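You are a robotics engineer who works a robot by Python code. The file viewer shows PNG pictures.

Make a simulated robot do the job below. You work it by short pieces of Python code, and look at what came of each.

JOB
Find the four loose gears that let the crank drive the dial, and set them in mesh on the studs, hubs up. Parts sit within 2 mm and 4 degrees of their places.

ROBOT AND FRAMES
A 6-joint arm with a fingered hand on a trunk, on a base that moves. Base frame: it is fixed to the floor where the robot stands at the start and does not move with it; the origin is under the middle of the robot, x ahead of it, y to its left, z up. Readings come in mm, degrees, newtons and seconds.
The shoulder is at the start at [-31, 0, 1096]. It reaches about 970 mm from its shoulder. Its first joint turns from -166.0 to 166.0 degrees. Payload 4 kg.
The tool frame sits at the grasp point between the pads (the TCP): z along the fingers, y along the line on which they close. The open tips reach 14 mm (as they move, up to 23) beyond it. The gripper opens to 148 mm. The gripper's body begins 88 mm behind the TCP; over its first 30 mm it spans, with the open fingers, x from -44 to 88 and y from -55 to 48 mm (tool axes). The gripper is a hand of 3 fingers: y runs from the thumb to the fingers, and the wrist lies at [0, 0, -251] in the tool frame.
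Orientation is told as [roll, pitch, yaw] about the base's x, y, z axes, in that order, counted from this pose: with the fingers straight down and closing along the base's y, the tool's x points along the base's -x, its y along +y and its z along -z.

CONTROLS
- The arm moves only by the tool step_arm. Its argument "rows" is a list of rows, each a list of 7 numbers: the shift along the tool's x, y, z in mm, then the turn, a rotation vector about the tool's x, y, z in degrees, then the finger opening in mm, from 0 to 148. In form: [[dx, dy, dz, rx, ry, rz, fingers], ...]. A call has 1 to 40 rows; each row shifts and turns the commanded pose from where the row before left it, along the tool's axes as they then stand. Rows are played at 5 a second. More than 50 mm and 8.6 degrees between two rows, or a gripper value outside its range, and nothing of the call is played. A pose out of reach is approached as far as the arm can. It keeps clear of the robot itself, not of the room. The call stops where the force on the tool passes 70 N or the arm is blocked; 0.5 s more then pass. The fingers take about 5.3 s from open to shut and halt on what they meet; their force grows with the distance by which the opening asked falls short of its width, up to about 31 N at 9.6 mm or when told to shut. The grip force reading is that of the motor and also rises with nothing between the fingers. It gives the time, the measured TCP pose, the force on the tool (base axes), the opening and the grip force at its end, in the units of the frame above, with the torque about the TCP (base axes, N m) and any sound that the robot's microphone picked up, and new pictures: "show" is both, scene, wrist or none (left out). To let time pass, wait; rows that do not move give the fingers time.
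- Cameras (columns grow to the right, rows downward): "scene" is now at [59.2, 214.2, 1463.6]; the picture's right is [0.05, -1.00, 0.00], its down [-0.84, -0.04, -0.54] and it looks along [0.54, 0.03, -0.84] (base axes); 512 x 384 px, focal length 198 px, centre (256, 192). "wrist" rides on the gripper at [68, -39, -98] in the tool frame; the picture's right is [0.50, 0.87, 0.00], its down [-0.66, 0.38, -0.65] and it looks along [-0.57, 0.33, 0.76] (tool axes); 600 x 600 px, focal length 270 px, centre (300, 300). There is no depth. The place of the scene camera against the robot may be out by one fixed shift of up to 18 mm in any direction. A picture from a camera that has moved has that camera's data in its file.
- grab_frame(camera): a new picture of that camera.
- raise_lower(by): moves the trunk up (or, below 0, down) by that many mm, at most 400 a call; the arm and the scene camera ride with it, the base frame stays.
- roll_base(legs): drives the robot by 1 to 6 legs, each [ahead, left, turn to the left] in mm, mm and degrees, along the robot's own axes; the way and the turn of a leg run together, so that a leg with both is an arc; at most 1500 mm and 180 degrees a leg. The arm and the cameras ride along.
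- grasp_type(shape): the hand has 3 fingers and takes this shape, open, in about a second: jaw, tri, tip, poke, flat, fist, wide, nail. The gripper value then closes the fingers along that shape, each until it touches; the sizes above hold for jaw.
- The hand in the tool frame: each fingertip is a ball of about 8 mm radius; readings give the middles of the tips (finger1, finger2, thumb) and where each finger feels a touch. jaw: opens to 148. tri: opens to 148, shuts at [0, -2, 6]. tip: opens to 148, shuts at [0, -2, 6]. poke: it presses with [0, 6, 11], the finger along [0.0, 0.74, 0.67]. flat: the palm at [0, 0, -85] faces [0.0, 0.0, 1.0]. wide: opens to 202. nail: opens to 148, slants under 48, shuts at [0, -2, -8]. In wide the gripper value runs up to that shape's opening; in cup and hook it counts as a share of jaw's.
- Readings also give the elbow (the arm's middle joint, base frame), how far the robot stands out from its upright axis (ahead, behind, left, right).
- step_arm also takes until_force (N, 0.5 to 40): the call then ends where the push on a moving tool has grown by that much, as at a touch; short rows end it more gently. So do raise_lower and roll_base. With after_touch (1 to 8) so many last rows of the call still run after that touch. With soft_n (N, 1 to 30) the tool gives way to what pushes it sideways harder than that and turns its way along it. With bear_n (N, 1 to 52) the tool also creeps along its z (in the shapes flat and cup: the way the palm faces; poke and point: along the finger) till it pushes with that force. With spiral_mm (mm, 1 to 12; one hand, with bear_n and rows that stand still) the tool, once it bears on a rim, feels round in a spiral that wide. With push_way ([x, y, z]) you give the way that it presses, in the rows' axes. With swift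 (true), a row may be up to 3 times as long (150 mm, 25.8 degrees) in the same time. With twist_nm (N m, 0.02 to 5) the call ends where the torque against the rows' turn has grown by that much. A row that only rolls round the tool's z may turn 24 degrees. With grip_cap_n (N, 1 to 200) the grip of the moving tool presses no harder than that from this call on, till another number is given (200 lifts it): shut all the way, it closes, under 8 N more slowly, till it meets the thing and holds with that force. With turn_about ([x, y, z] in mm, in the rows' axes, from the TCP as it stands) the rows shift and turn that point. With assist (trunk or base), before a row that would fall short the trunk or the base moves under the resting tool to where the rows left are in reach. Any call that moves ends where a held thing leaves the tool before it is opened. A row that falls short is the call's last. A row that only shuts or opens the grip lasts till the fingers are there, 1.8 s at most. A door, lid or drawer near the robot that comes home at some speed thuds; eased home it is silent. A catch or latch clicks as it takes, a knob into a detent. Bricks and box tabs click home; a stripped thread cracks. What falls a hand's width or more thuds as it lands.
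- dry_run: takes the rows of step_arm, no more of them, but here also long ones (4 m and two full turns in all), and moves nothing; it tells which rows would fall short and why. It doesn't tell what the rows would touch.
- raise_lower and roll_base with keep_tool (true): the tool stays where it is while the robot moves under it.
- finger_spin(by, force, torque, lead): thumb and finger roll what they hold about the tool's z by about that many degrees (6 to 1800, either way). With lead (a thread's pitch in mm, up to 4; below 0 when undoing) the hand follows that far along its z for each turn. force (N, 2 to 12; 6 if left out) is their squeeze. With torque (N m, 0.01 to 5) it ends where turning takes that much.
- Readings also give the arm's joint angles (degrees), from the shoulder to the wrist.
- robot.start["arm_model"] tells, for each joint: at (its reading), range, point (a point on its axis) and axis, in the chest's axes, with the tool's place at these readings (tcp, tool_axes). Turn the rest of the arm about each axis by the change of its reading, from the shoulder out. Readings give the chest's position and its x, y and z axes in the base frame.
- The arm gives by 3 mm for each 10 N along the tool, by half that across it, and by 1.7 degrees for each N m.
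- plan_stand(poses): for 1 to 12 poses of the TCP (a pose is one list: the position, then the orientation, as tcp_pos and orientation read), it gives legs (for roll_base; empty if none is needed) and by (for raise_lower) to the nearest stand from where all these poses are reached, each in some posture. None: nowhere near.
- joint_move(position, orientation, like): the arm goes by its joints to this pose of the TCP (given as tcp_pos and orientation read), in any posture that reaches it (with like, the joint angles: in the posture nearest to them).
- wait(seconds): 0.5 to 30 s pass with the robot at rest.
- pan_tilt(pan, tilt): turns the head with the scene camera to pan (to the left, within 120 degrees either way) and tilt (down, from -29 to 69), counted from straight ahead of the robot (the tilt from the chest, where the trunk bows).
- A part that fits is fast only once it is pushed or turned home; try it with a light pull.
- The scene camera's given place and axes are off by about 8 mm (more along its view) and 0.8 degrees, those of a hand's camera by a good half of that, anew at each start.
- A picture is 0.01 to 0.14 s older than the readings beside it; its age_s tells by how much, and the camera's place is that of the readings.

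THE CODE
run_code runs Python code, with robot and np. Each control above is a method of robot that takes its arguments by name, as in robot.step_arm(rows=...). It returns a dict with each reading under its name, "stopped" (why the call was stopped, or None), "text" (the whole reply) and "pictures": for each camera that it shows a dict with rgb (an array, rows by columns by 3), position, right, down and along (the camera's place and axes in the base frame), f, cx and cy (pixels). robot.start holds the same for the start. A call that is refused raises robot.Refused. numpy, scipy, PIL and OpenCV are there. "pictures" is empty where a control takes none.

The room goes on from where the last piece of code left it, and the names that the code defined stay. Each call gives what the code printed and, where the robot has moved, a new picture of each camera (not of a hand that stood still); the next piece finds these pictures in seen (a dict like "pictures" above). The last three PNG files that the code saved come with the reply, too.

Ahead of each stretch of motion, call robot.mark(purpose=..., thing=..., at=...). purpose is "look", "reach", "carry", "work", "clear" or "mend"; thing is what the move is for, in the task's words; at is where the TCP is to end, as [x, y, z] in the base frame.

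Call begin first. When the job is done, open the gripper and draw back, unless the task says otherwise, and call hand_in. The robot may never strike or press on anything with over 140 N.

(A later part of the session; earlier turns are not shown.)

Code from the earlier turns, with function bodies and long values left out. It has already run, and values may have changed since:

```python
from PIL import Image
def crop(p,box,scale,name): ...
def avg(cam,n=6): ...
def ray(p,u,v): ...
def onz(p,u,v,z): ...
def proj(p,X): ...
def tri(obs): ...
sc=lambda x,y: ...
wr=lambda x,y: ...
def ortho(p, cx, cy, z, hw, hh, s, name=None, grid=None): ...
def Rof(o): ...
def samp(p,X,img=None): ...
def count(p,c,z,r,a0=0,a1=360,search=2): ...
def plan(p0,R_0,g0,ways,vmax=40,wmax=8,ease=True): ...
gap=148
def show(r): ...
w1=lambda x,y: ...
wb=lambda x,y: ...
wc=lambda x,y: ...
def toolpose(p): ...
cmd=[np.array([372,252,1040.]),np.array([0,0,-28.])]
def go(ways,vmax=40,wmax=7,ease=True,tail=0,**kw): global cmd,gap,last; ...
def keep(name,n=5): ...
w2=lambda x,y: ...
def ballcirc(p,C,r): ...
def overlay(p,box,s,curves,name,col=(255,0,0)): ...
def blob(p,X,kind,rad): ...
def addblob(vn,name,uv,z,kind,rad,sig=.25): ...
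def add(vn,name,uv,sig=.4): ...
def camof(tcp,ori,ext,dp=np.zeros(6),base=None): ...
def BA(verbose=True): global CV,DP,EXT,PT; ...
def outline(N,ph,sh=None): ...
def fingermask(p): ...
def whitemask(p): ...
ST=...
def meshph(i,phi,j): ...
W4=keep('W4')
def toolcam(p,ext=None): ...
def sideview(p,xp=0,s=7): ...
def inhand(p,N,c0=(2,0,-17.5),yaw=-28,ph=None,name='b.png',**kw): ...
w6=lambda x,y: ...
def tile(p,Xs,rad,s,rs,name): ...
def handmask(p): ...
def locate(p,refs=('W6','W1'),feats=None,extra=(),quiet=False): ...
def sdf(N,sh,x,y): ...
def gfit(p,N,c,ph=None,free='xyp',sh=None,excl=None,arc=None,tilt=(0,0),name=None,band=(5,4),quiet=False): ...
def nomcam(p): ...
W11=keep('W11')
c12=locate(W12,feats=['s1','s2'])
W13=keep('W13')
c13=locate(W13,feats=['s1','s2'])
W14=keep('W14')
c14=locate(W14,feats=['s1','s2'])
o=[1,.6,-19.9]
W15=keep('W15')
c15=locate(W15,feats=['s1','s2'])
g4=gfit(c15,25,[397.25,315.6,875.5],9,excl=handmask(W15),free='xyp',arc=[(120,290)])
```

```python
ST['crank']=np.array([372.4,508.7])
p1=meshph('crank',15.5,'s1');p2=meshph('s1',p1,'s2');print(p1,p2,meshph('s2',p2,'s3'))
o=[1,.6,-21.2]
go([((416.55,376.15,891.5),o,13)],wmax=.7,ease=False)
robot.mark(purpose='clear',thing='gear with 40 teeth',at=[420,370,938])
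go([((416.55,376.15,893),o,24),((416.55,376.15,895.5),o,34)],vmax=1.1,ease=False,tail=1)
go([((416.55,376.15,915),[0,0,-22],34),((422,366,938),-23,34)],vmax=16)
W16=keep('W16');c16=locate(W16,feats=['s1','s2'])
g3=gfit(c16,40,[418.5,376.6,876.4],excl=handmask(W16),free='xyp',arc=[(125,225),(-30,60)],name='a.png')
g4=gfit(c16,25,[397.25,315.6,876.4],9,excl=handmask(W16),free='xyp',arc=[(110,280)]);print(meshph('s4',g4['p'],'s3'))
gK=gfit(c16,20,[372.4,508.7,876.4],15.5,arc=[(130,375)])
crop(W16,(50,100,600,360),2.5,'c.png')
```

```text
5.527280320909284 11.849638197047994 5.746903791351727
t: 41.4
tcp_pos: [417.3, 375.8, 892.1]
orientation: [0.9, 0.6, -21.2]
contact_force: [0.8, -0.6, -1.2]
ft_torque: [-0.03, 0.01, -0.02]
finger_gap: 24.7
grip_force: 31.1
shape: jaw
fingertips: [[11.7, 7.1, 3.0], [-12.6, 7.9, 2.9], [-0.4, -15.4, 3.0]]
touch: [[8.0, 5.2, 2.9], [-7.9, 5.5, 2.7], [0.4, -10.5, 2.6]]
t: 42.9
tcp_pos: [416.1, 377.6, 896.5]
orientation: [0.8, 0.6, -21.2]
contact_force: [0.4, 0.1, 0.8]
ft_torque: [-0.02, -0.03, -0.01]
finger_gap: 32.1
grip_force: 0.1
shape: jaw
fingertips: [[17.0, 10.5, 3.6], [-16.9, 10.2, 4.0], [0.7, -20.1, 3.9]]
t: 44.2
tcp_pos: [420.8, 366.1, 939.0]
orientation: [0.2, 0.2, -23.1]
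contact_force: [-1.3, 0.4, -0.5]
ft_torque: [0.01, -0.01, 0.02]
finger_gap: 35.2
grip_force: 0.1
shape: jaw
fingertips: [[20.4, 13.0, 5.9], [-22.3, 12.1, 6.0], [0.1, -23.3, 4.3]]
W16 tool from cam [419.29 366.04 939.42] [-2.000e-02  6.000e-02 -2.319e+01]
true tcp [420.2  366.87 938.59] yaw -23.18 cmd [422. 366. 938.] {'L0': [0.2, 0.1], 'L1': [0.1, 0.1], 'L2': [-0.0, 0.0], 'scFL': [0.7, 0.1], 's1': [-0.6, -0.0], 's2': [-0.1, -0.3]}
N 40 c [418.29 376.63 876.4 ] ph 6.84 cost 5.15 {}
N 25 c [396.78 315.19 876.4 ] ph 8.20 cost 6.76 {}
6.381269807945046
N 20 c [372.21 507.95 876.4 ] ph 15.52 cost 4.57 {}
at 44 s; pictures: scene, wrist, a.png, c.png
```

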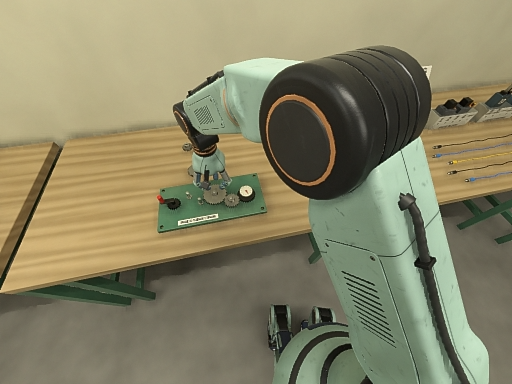

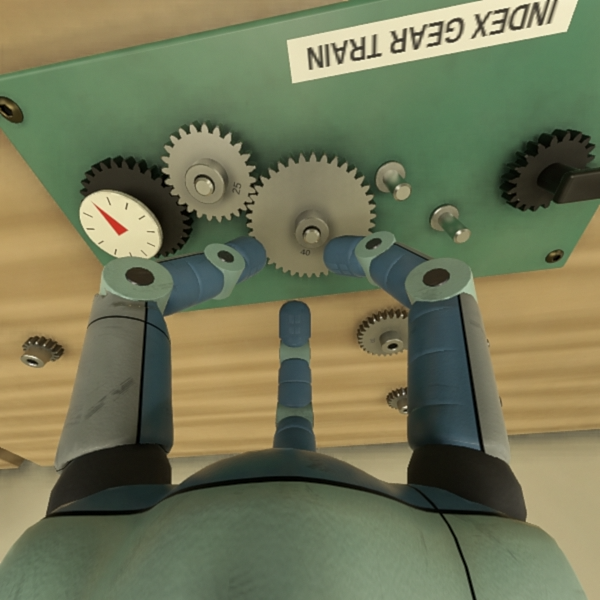

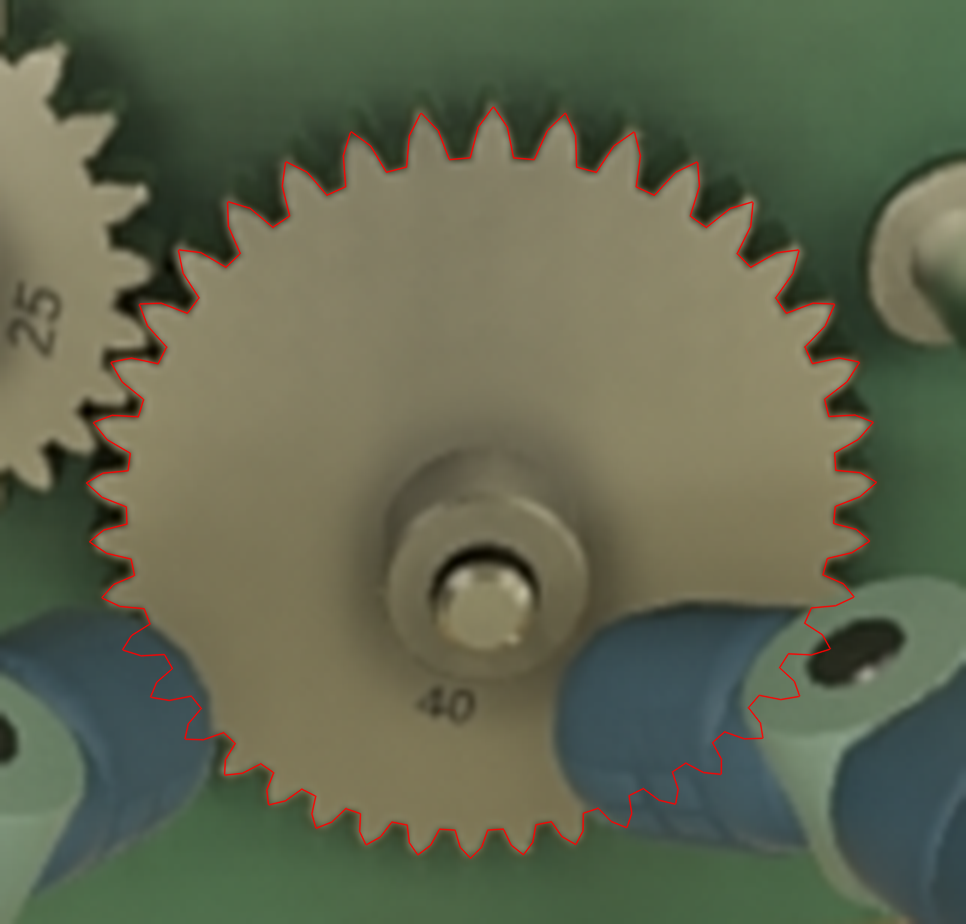

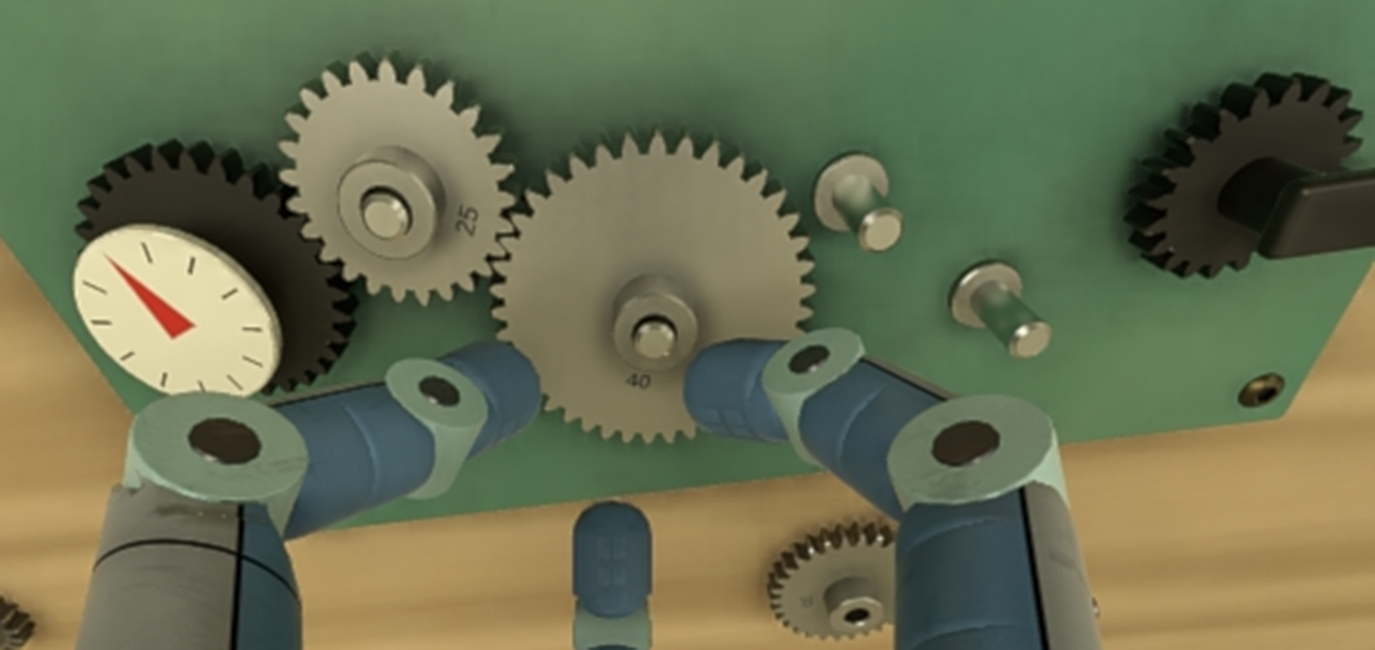

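```python
robot.mark(purpose='reach',thing='loose gear with 35 teeth',at=[619,2,875])
ways=[((470,280,948),-23,34),((619,2,925),-23,34),((619,2,898),-23,34)]
d=robot.dry_run(rows=plan(cmd[0],Rof(cmd[1]),gap,ways+[((619,2,872),-23,34)],30))['text'];print(d);assert 'every row' in d
go(ways,vmax=30)
W17=keep('W17');c17=c=nomcam(W17);print(c['true'])
g=gfit(c,35,[621.2,2.2,856.6],excl=handmask(W17),free='xyzp',name='a.png',arc=[(125,245),(-50,65)]);print(g['c']-c['true'],blob(c,g['c']+[0,0,11],'dark',8))
```

```text
every row is in reach
fingertips at the last pose, as now bent (base frame): [[604.0, 23.0, 867.0], [643.0, 6.0, 867.0], [609.0, -19.0, 868.0]]
t: 47.9
tcp_pos: [618.4, 2.5, 899.0]
orientation: [0.2, 0.3, -23.1]
contact_force: [0.1, 0.1, -0.8]
ft_torque: [0.01, -0.08, -0.03]
finger_gap: 35.2
grip_force: 0.1
shape: jaw
fingertips: [[20.4, 13.0, 5.9], [-22.3, 12.1, 6.0], [0.1, -23.3, 4.3]]
W17 tool from cam [618.69   2.59 898.97] [ -0.06   0.16 -23.16]
[618.77259219   2.27146532 898.49219442]
N 35 c [6.2282e+02 3.7000e-01 8.5600e+02] ph 4.95 cost 5.26 {}
[  4.04495141  -1.90370118 -42.48738173] (array([6.23116423e+02, 3.81107920e-01, 8.67004813e+02]), np.float64(10.156391952432452))
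at 48 s; pictures: scene, wrist, a.png
```

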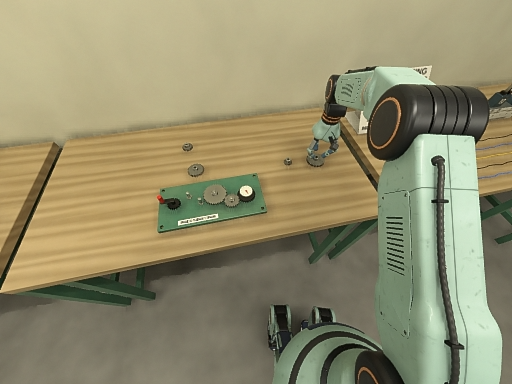

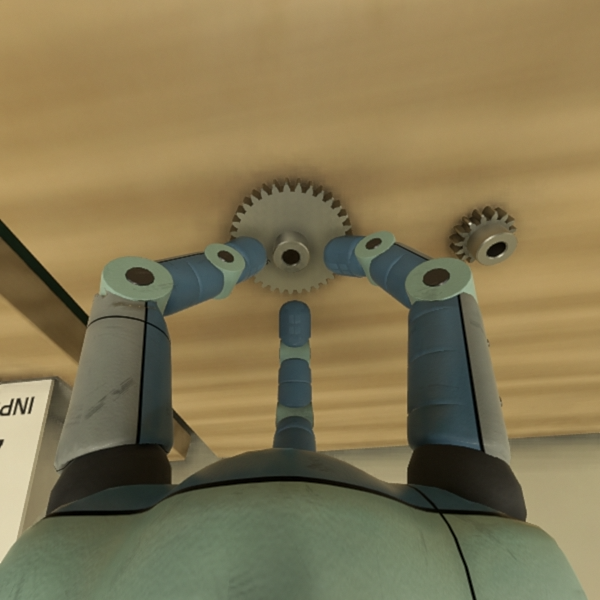

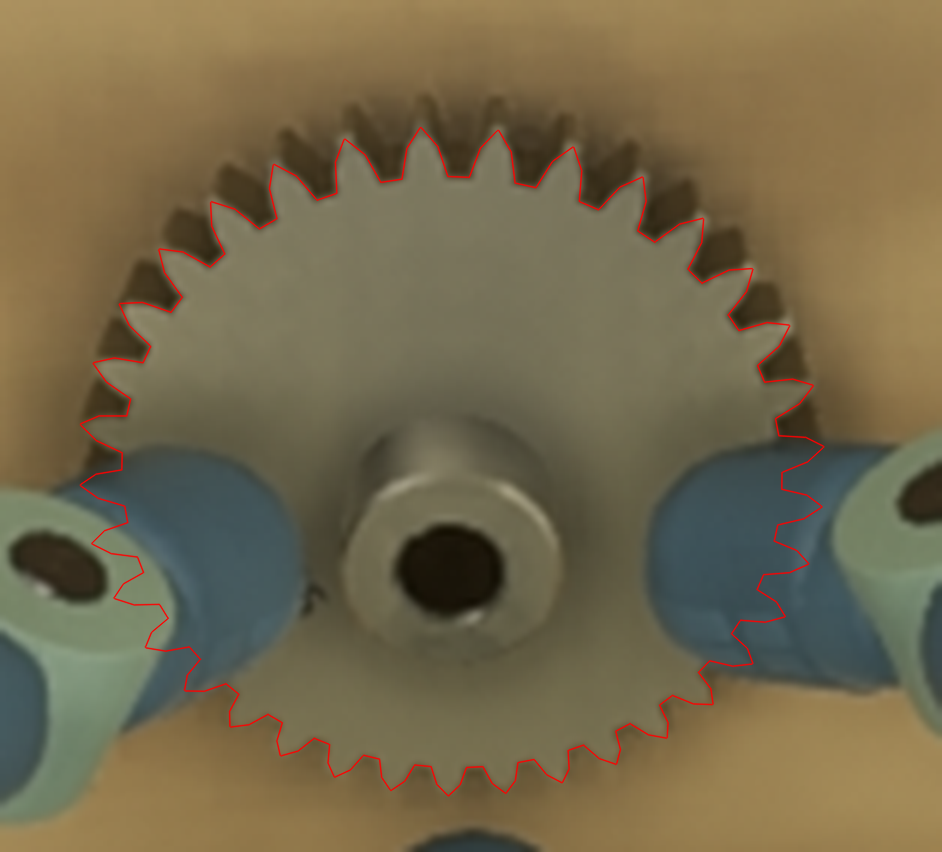

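```python
for N in(14,15,16): gD=gfit(c17,N,[604.5,113.5,856.2],arc=[(140,380)],band=(4,4),name='a.png' if N==15 else None)
print(blob(c17,np.array([604.5,113.5,867.2]),'dark',8))
go([((620.3,0,887),[0,-.1,-23],32),((620.3,0,874.4),[0,-.1,-23],29)],vmax=7)
go([((620.3,0,873.8),[0,-.1,-23],13)],vmax=.15,ease=False,tail=2)
W18=keep('W18');g=inhand(W18,35,yaw=-23,excl=handmask(W18))
```

```text
N 14 c [603.17 112.23 856.2 ] ph 11.08 cost 11.88 {}
N 15 c [604.47 112.7  856.2 ] ph 23.41 cost 9.67 {}
N 16 c [605.33 113.65 856.2 ] ph 13.71 cost 10.21 {}
(array([604.52342201, 113.06541915, 867.2       ]), np.float64(9.502659408647883))
t: 49.6
tcp_pos: [619.7, 1.2, 873.7]
orientation: [0.2, 0.2, -23.1]
contact_force: [0.0, -0.1, 0.9]
ft_torque: [0.0, -0.03, -0.02]
finger_gap: 28.8
grip_force: 0.0
shape: jaw
fingertips: [[19.1, 11.7, 6.1], [-19.3, 12.2, 5.9], [0.4, -21.3, 6.1]]
touch: [-, [-19.9, 10.3, 15.3], -]
t: 51.1
tcp_pos: [620.3, 2.1, 874.2]
orientation: [0.2, 0.2, -23.1]
contact_force: [-0.4, 0.3, -0.4]
mean force: [-0.28, -0.12, 0.71]
ft_torque: [0.04, -0.01, 0.03]
finger_gap: 26.4
grip_force: 22.1
shape: jaw
fingertips: [[12.4, 6.2, 1.0], [-14.2, 8.1, 3.3], [-0.2, -15.6, 4.0]]
touch: [[7.6, 5.5, 3.4], [-10.1, 4.6, 3.4], [-1.2, -11.3, 3.6]]
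W18 tool from cam [618.8    1.37 873.37] [  0.04   0.13 -23.12]
N 35 c [  3.5   -0.95 -17.5 ] ph 5.30 cost 5.73 {}
N 35 c [  3.77  -0.95 -18.04] ph 5.29 cost 5.18 {}
N 35 c [  3.78  -0.96 -18.05] ph 5.25 cost 5.16 {'a': -0.14, 'b': -0.06}
bore (array([ 3.93970861, -0.98854407, -7.04117872]), np.float64(9.813696293368935))
at 51 s; pictures: scene, wrist, a.png, b.png
```

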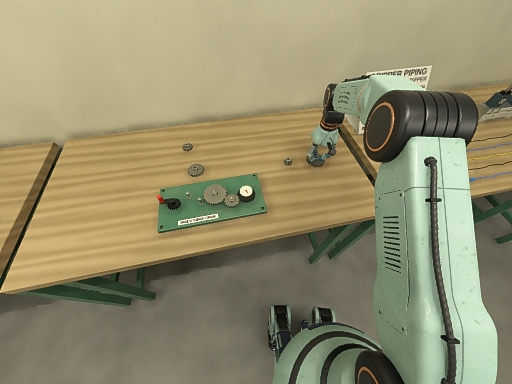

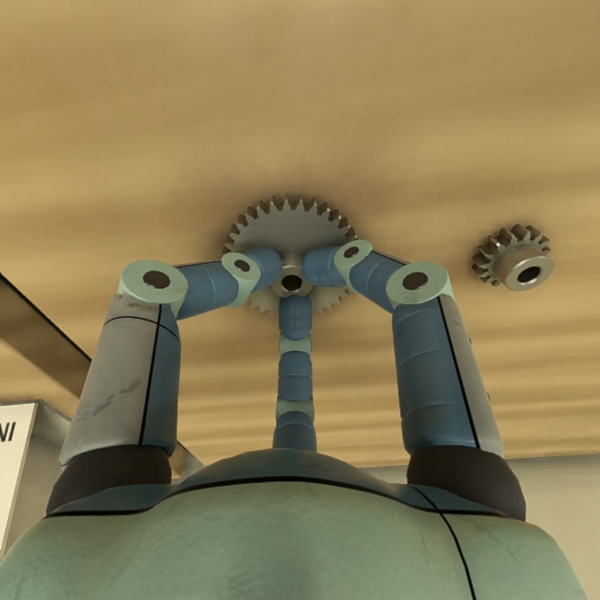

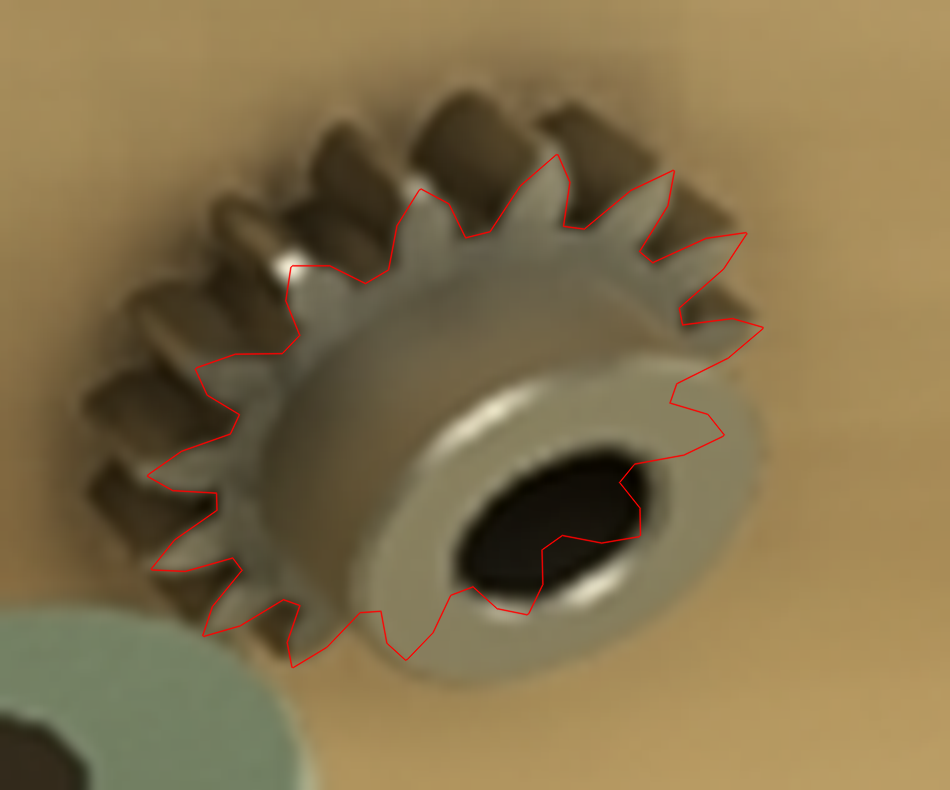

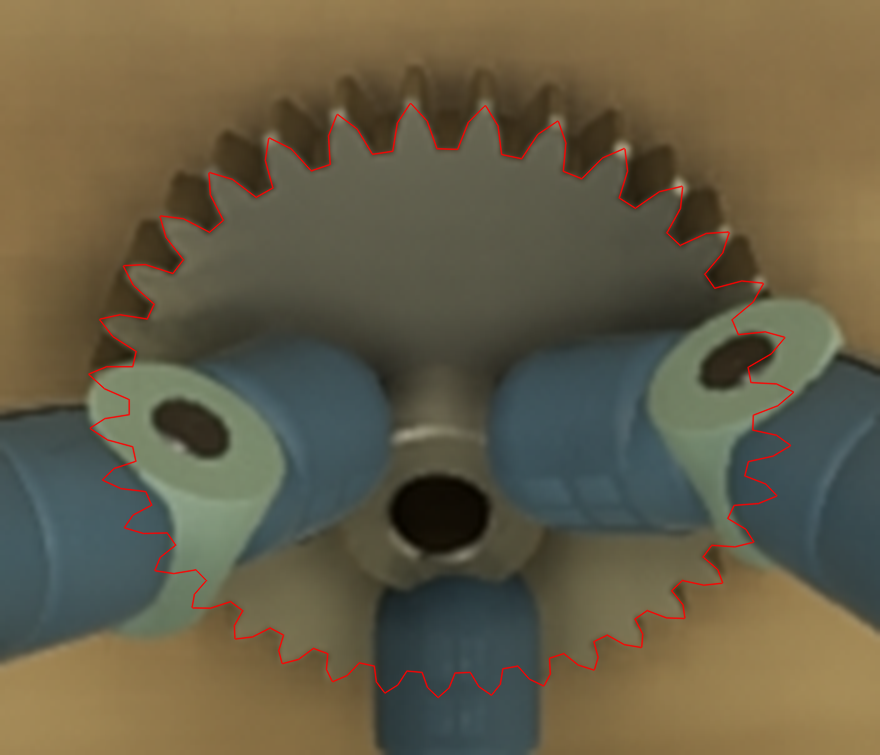

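```python
robot.mark(purpose='carry',thing='gear with 35 teeth, to the stud next to the crank',at=[405.5,466.5,893])
go([((620.3,0,886),[0,-.1,-23],13)],vmax=4,ease=False)
W19=keep('W19');g=inhand(W19,35,(3.5,-.9,-18),yaw=-23,excl=handmask(W19))
```

```text
t: 52.4
tcp_pos: [620.5, 1.3, 884.8]
orientation: [0.2, 0.2, -23.1]
contact_force: [-0.2, 0.2, -3.2]
ft_torque: [0.0, 0.01, -0.01]
finger_gap: 23.3
grip_force: 28.6
shape: jaw
fingertips: [[9.4, 5.4, 2.4], [-12.0, 5.4, 3.1], [0.5, -12.4, 2.5]]
touch: [[8.4, 3.3, 10.1], [-11.8, 0.5, 11.3], [-0.7, -13.3, 11.6]]
W19 tool from cam [6.1762e+02 5.0000e-01 8.8386e+02] [  0.04   0.06 -23.14]
N 35 c [  4.4   -3.02 -18.  ] ph 9.31 cost 6.71 {}
N 35 c [  4.01  -3.29 -16.9 ] ph 8.92 cost 5.43 {}
N 35 c [  3.76  -3.14 -17.09] ph 9.81 cost 5.25 {'a': 1.81, 'b': 3.62}
bore (array([ 4.82527219, -1.85423938, -5.90146497]), np.float64(10.947313467157008))
at 52 s; pictures: scene, wrist, b.png
```

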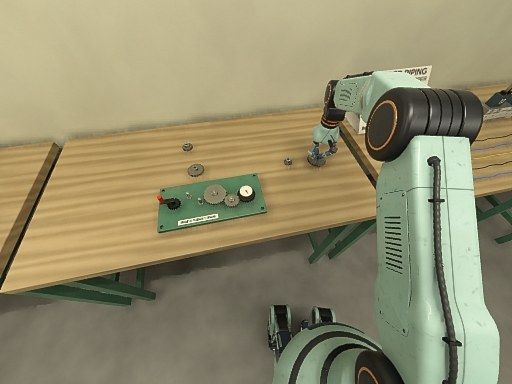

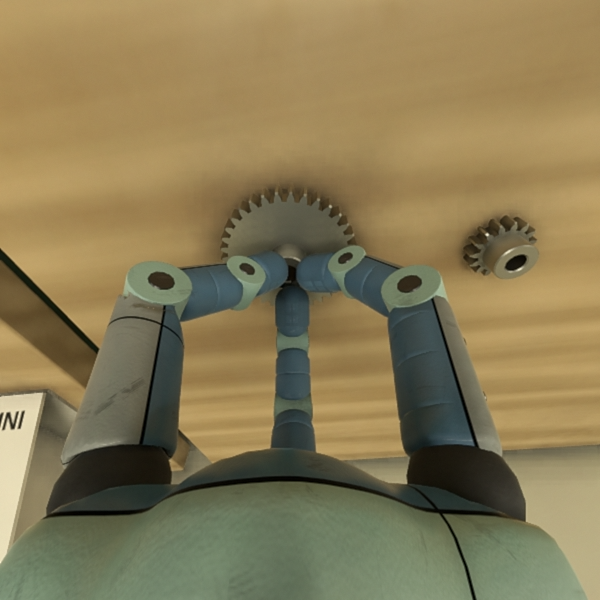

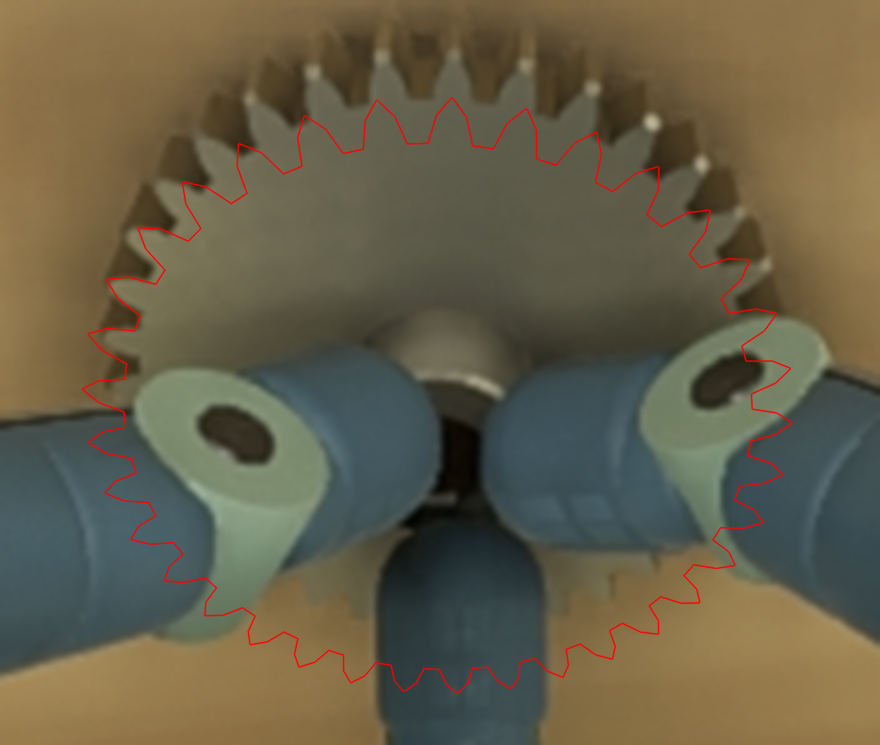

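```python
g=inhand(W19,35,(3.5,-2.5,-25),yaw=-23,excl=handmask(W19),arc=[(120,250),(-40,50)])
crop(W19,(200,170,400,340),6,'c.png')
for p in (W17,W18,W19):
    c=camof([0,0,0],p['ori'],EXT,base=p);z=856.2-p['tcp'][2]
    gD=gfit(c,15,[-14.5,112,z],23.4,arc=[(150,380)],band=(4,4),free='xyzp');print(blob(c,gD['c']+[0,0,11],'dark',8))
Image.fromarray(np.vstack([np.hstack([sideview(W4,8.5),sideview(W11,8.5)]),np.hstack([sideview(W18,8.5),sideview(W19,8.5)])])).save('a.png')
```

```text
N 35 c [  3.03  -3.41 -25.  ] ph 8.77 cost 5.34 {}
N 35 c [  2.76  -3.4  -24.45] ph 8.75 cost 5.43 {}
N 35 c [  2.64  -3.33 -24.57] ph 9.01 cost 5.35 {'a': 0.67, 'b': 1.07}
bore (array([  5.17203558,  -0.91654343, -13.45112968]), np.float64(8.871421495957806))
N 15 c [-14.77 109.59 -41.22] ph 23.55 cost 9.70 {}
(array([-14.74221683, 109.83179809, -30.22256724]), np.float64(9.43015505983844))
N 15 c [-15.62 110.86 -16.4 ] ph 23.37 cost 10.07 {}
(array([-15.64072763, 111.2156974 ,  -5.39796763]), np.float64(9.2780886956759))
N 15 c [-15.48 111.16 -26.92] ph 23.49 cost 10.16 {}
(array([-15.53179519, 111.47365338, -15.92162317]), np.float64(9.375143589433668))
at 52 s; pictures: b.png, c.png, a.png
```

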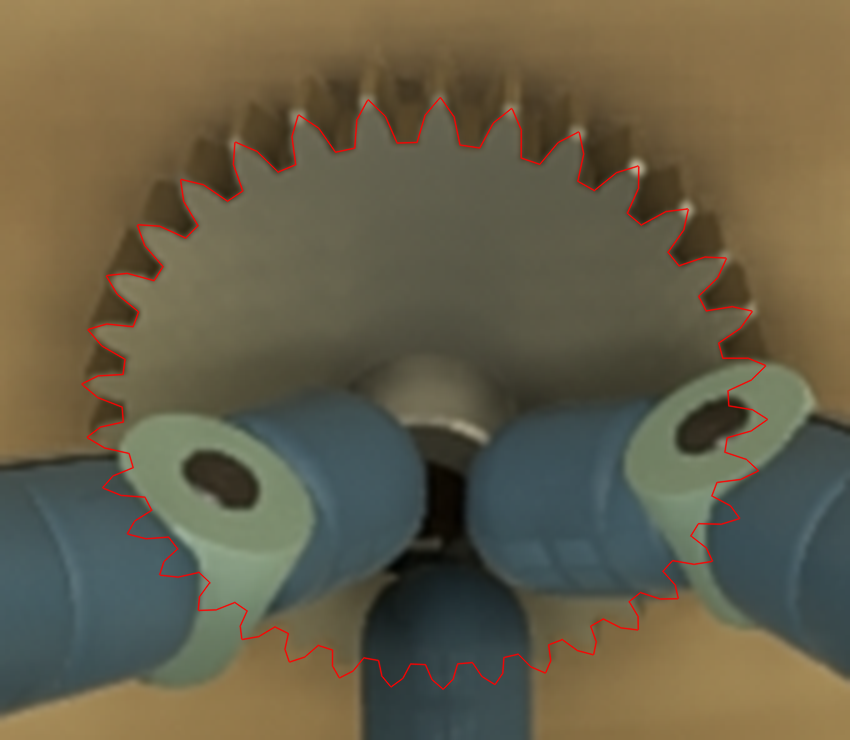

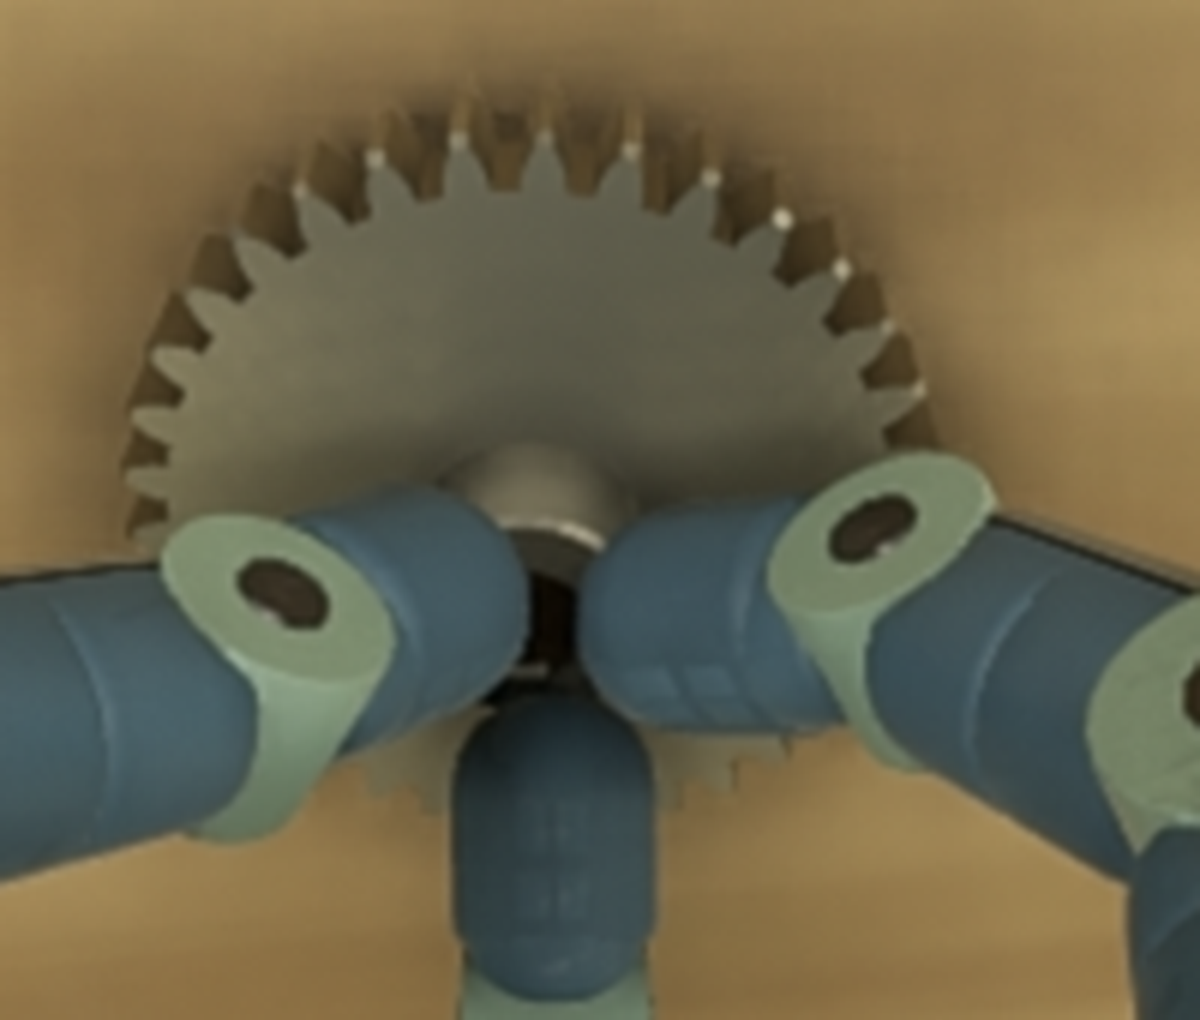

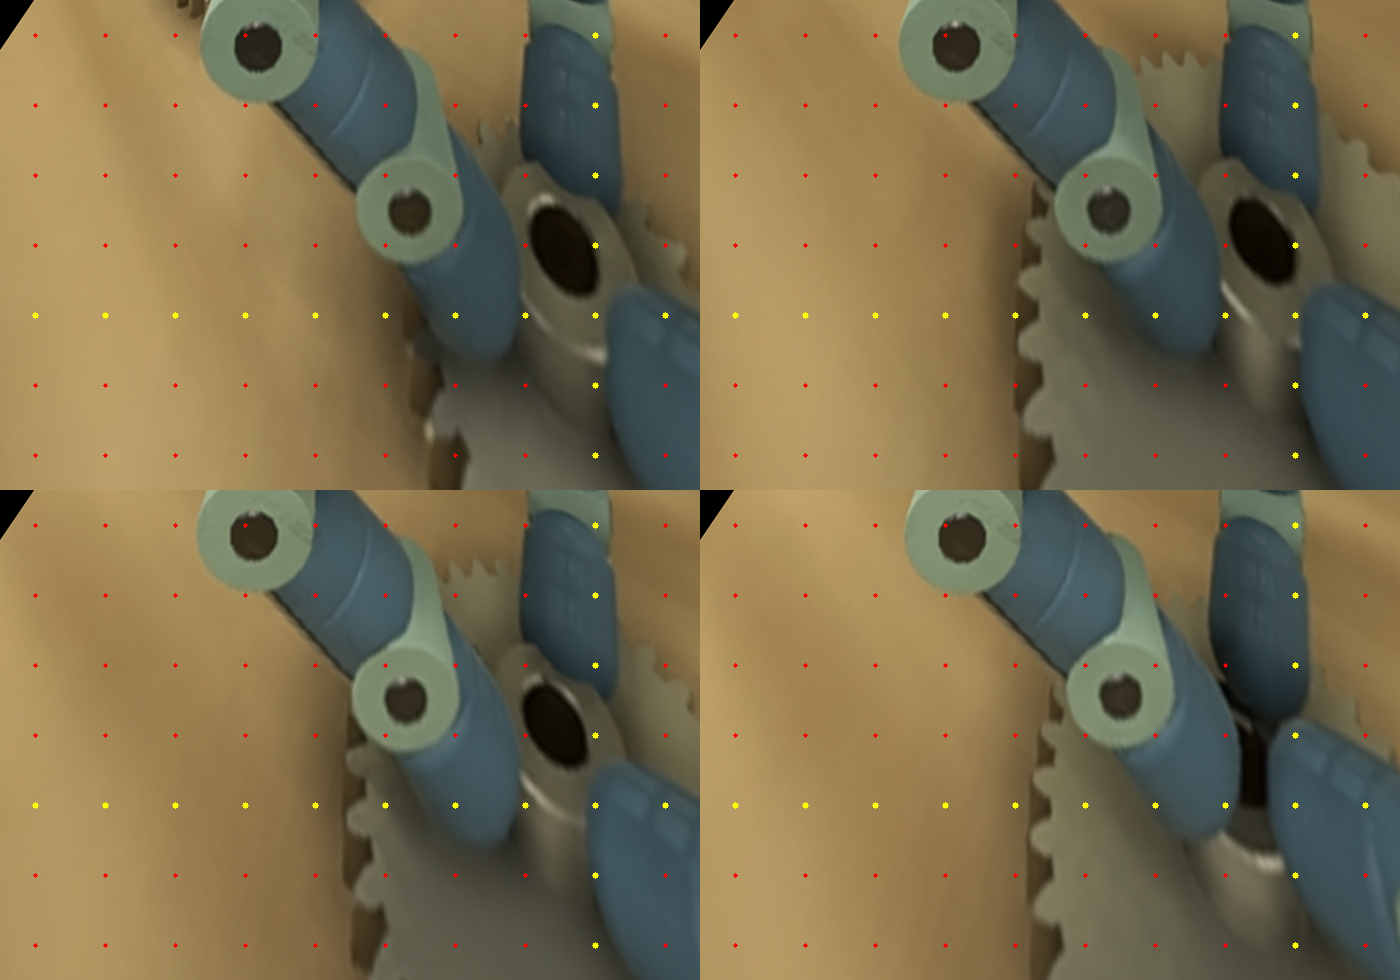

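```python
robot.mark(purpose='mend',thing='gear with 35 teeth, slipped in the fingers: grip it anew',at=[620.3,-3.4,872])
o=[0,-.1,-23]
go([((620.3,0,880.5),o,13)],vmax=2,ease=False)
go([((620.3,0,880.5),o,33)],ease=False)
go([((620.3,-3.4,878),o,33),((620.3,-3.4,873.6),o,28)],vmax=2,ease=False)
W20=keep('W20');g=inhand(W20,35,(2.7,0,-18),yaw=-23,excl=handmask(W20),arc=[(135,235),(-40,50)])
```

```text
t: 53.4
tcp_pos: [620.3, 1.9, 881.0]
orientation: [0.1, -0.2, -23.2]
contact_force: [-0.3, 0.5, 1.8]
ft_torque: [-0.06, -0.08, 0.0]
finger_gap: 23.3
grip_force: 31.8
shape: jaw
fingertips: [[8.5, 5.8, 2.3], [-11.2, 3.9, 2.7], [0.5, -12.4, 2.5]]
touch: [[6.0, 4.4, 9.6], [-10.9, 0.6, 11.2], [0.0, -13.1, 11.7]]
t: 54.4
tcp_pos: [620.4, 1.5, 880.6]
orientation: [0.1, 0.0, -23.1]
contact_force: [-0.3, 0.4, -0.1]
mean force: [-0.53, 0.03, 0.66]
ft_torque: [-0.03, 0.01, -0.01]
finger_gap: 32.7
grip_force: 0.1
shape: jaw
fingertips: [[21.7, 12.0, 6.3], [-20.8, 12.7, 5.6], [-0.1, -25.6, 5.9]]
t: 55.9
tcp_pos: [618.5, -2.8, 874.9]
orientation: [0.1, -0.1, -23.1]
contact_force: [0.2, 0.6, 1.1]
ft_torque: [-0.01, 0.03, -0.02]
finger_gap: 26.4
grip_force: 0.1
shape: jaw
fingertips: [[17.2, 10.4, 5.3], [-17.5, 10.3, 4.5], [0.1, -19.9, 6.5]]
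touch: [-, -, [0.3, -20.3, 15.5]]
W20 tool from cam [617.95  -2.82 874.28] [ -0.03  -0.17 -23.19]
N 35 c [  2.28   0.78 -18.  ] ph 2.64 cost 4.75 {}
N 35 c [  2.47   0.82 -18.39] ph 2.66 cost 4.85 {}
N 35 c [  2.47   0.81 -18.38] ph 2.65 cost 4.82 {'a': -0.03, 'b': -0.04}
bore (array([ 2.6160111 ,  0.99259207, -7.38776523]), np.float64(9.88942427697233))
at 56 s; pictures: scene, wrist, b.png
```

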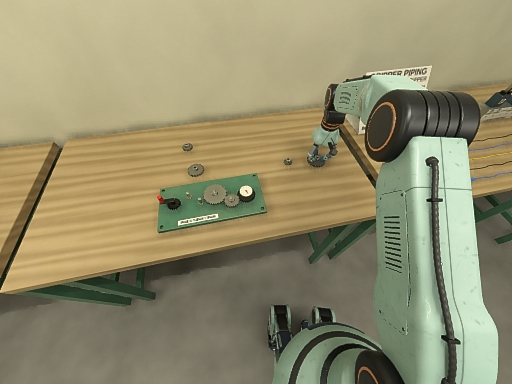

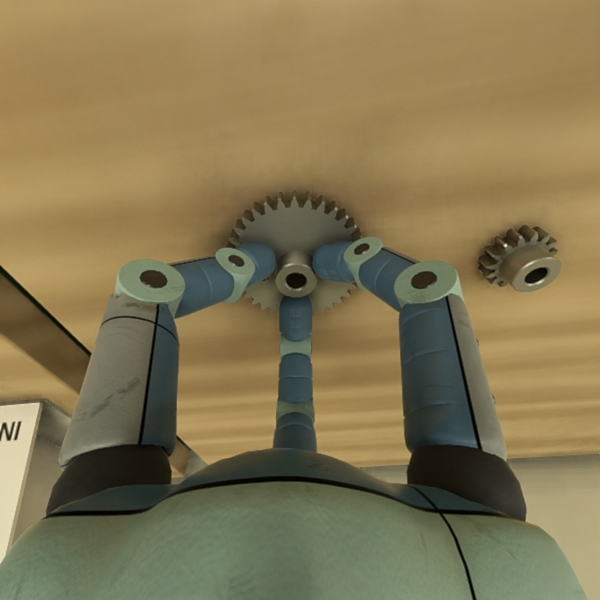

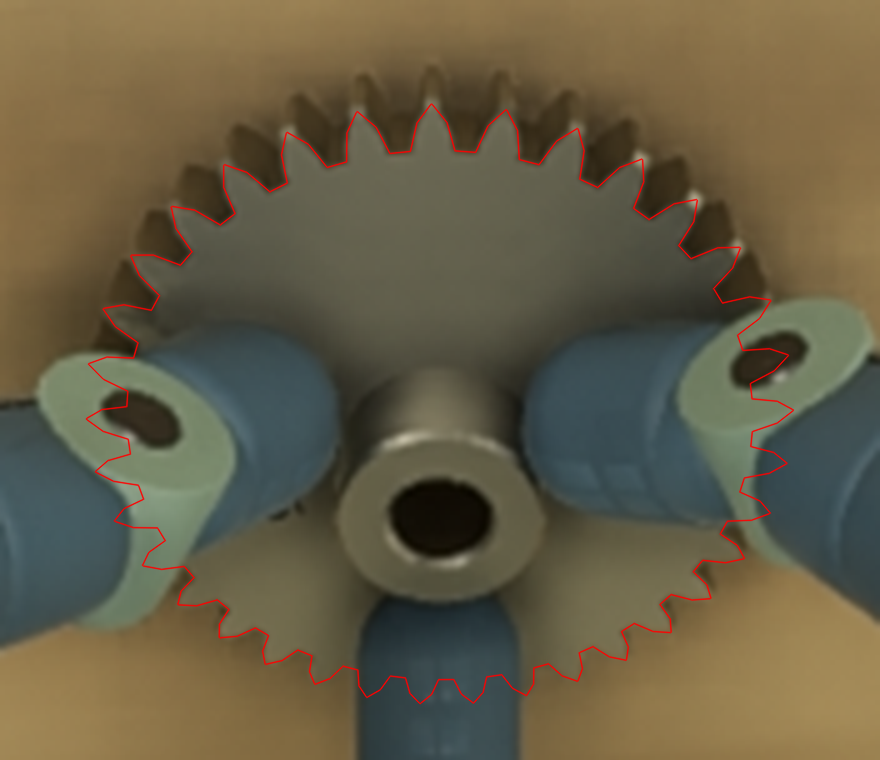

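```python
go([((620.3,-2.8,873),o,22),((620.3,-2.8,870.6),o,16.5)],vmax=.6,ease=False,tail=3)
W21=keep('W21');g=inhand(W21,35,(2.7,0,-16),yaw=-23,excl=handmask(W21),arc=[(135,235),(-40,50)])
```

```text
t: 58.2
tcp_pos: [618.5, -1.3, 874.0]
orientation: [0.0, -0.1, -23.1]
contact_force: [1.6, -1.1, 2.7]
mean force: [0.22, 0.21, 2.76]
ft_torque: [-0.02, 0.04, 0.02]
finger_gap: 22.5
grip_force: 19.4
shape: jaw
fingertips: [[13.4, 6.8, 4.2], [-12.6, 8.2, 4.4], [0.2, -15.4, 3.5]]
touch: [[8.9, 4.9, 3.6], [-9.0, 5.5, 4.2], [0.3, -10.1, 4.9]]
W21 tool from cam [618.41  -2.48 871.96] [ -0.    -0.14 -23.13]
N 35 c [  2.15   0.42 -16.  ] ph 2.79 cost 4.85 {}
N 35 c [  2.64   0.39 -17.01] ph 2.70 cost 4.87 {}
N 35 c [  2.64   0.39 -17.  ] ph 2.68 cost 4.80 {'a': -0.09, 'b': -0.03}
bore (array([ 2.86386451,  0.522326  , -6.01448399]), np.float64(10.005421490612086))
at 58 s; pictures: scene, wrist, b.png
```

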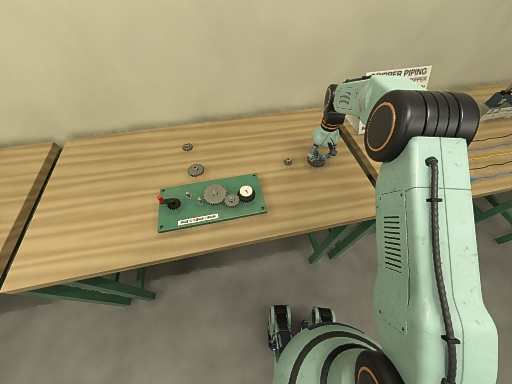

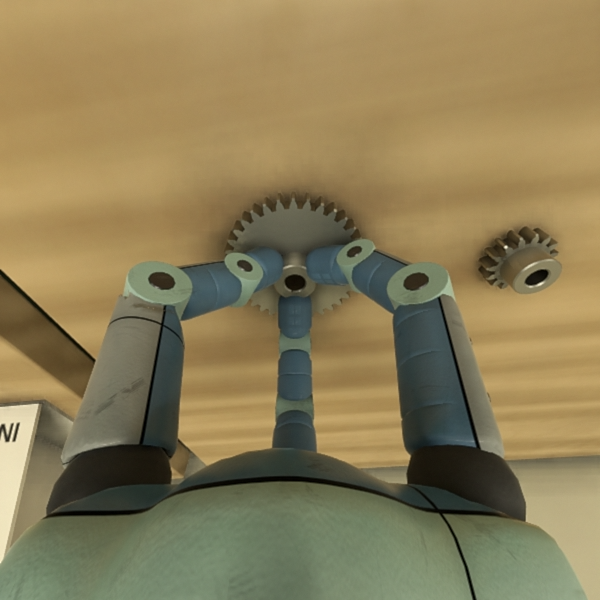

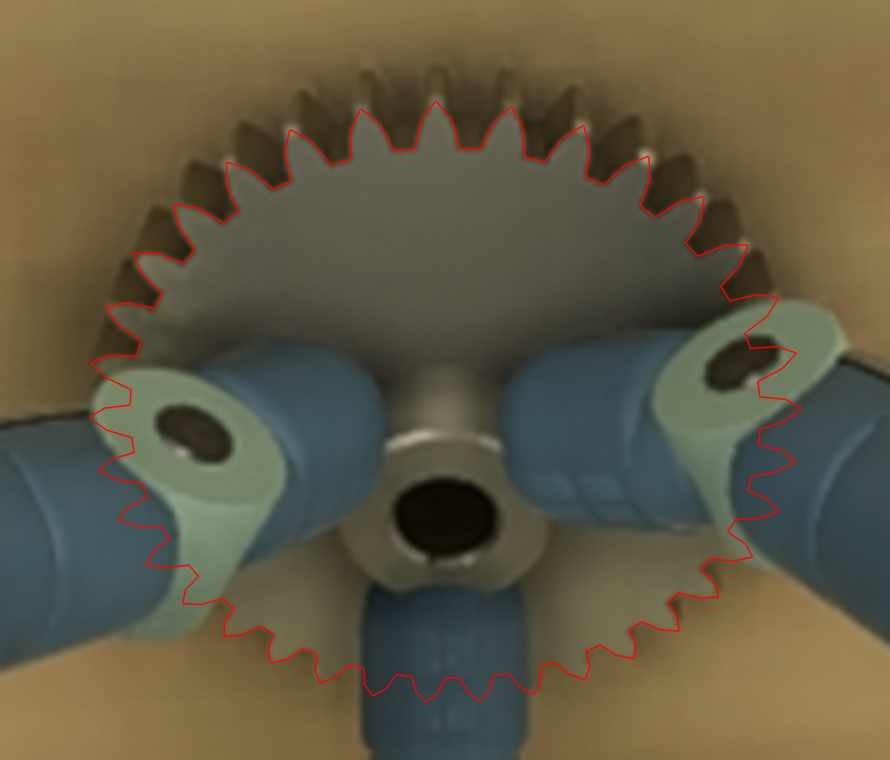

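```python
robot.mark(purpose='carry',thing='gear with 35 teeth, to the stud next to the crank',at=[405.5,466.5,893])
go([((620.3,-2.8,886),o,16.5)],vmax=4,ease=False)
W22=keep('W22');g=inhand(W22,35,(2.7,0.3,-17),yaw=-23,excl=handmask(W22),arc=[(135,235),(-40,50)])
```

```text
t: 59.3
tcp_pos: [619.0, -1.1, 888.3]
orientation: [0.1, 0.0, -23.1]
contact_force: [-0.4, -0.6, -2.9]
ft_torque: [0.02, 0.01, 0.01]
finger_gap: 22.1
grip_force: 19.7
shape: jaw
fingertips: [[13.4, 6.8, 4.2], [-12.6, 8.2, 4.4], [0.2, -15.4, 3.5]]
touch: [[7.9, 5.1, 3.6], [-8.1, 5.3, 4.1], [0.4, -9.6, 4.0]]
W22 tool from cam [618.11  -1.82 887.69] [  0.09  -0.11 -23.05]
N 35 c [  2.43   0.3  -17.  ] ph 2.43 cost 4.86 {}
N 35 c [  2.81   0.31 -17.79] ph 2.40 cost 4.90 {}
N 35 c [  2.88   0.3  -17.77] ph 2.35 cost 4.86 {'a': -0.11, 'b': -0.42}
bore (array([ 2.98953877,  0.5336738 , -6.79083234]), np.float64(10.009397418243923))
at 59 s; pictures: scene, wrist, b.png
```

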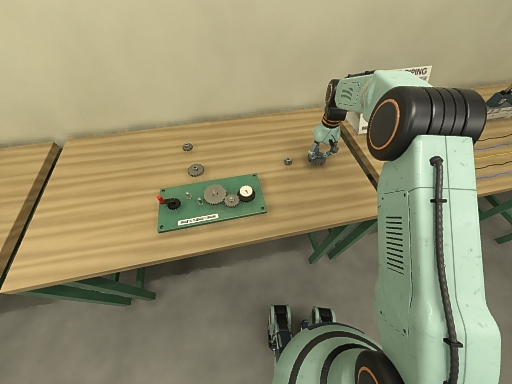

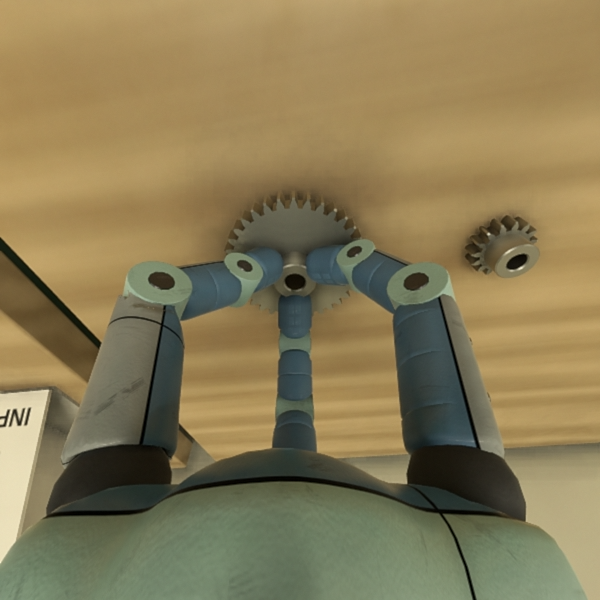

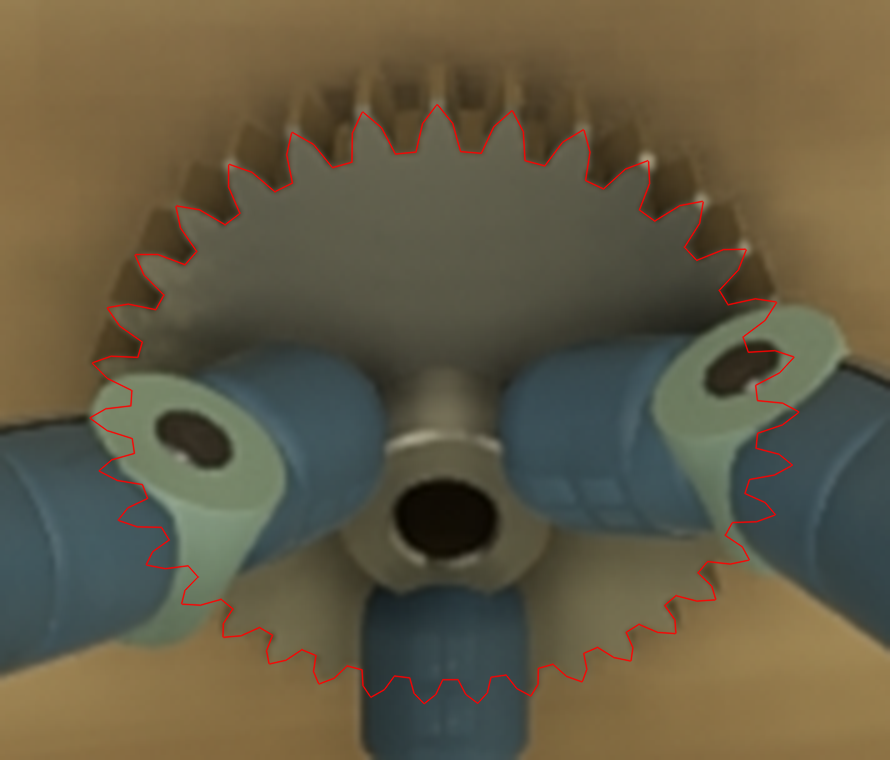

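```python
for a,b,c_ in [((1325,135),(1303,180),(1383,450)),((1280,218),(1265,255),(1367,485))]:
    print(tri([(c12,100+a[0]/2.8,130+a[1]/2.8),(c16,50+b[0]/2.5,100+b[1]/2.5),(CV['W1'],c_[0]/2.4,c_[1]/2.4)]))
for z in (920,930,940): print(onz(CV['W0'],*wb(1039,672)[1:],z))
print(onz(CV['W0'],*wb(1020,630)[1:],903))
go([((619,0,902),-23.5,16.5),((606,26,916),-25,16.5)],vmax=12)
W23=keep('W23');g=inhand(W23,35,(2.7,0.3,-17.7),yaw=-23,excl=handmask(W23),arc=[(135,235),(-40,50)])
```

```text
(array([364.99029336, 492.42785581, 903.59859574]), [array([ 0.2, -1. ]), array([1.3, 0.6]), array([-0.8,  0.2])])
(array([382.76008489, 510.8565856 , 888.28544826]), [array([ 0.9, -0.4]), array([0.8, 0.2]), array([-1. ,  0.1])])
[366.26432066 538.5206602  920.        ]
[362.15626653 531.50111984 930.        ]
[358.0482124  524.48157948 940.        ]
[362.93299176 532.33154747 903.        ]
t: 61.0
tcp_pos: [603.3, 28.1, 915.3]
orientation: [-0.1, 0.2, -24.8]
contact_force: [-0.2, -0.8, -4.1]
ft_torque: [-0.01, 0.02, -0.01]
finger_gap: 22.1
grip_force: 19.8
shape: jaw
fingertips: [[13.4, 6.8, 4.2], [-12.6, 8.2, 4.4], [0.2, -15.4, 3.5]]
touch: [[9.2, 5.2, 4.1], [-9.5, 4.3, 4.6], [0.2, -9.9, 3.9]]
W23 tool from cam [603.55  27.53 915.95] [ -0.19   0.28 -24.76]
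N 35 c [  2.82   0.37 -17.7 ] ph 2.42 cost 4.52 {}
N 35 c [  2.82   0.37 -17.7 ] ph 2.42 cost 4.49 {}
N 35 c [  2.79   0.39 -17.64] ph 2.53 cost 4.48 {'a': 0.3, 'b': -0.04}
bore (array([ 2.85240088,  0.53728476, -6.70313712]), np.float64(10.087600891162406))
at 61 s; pictures: scene, wrist, b.png
```

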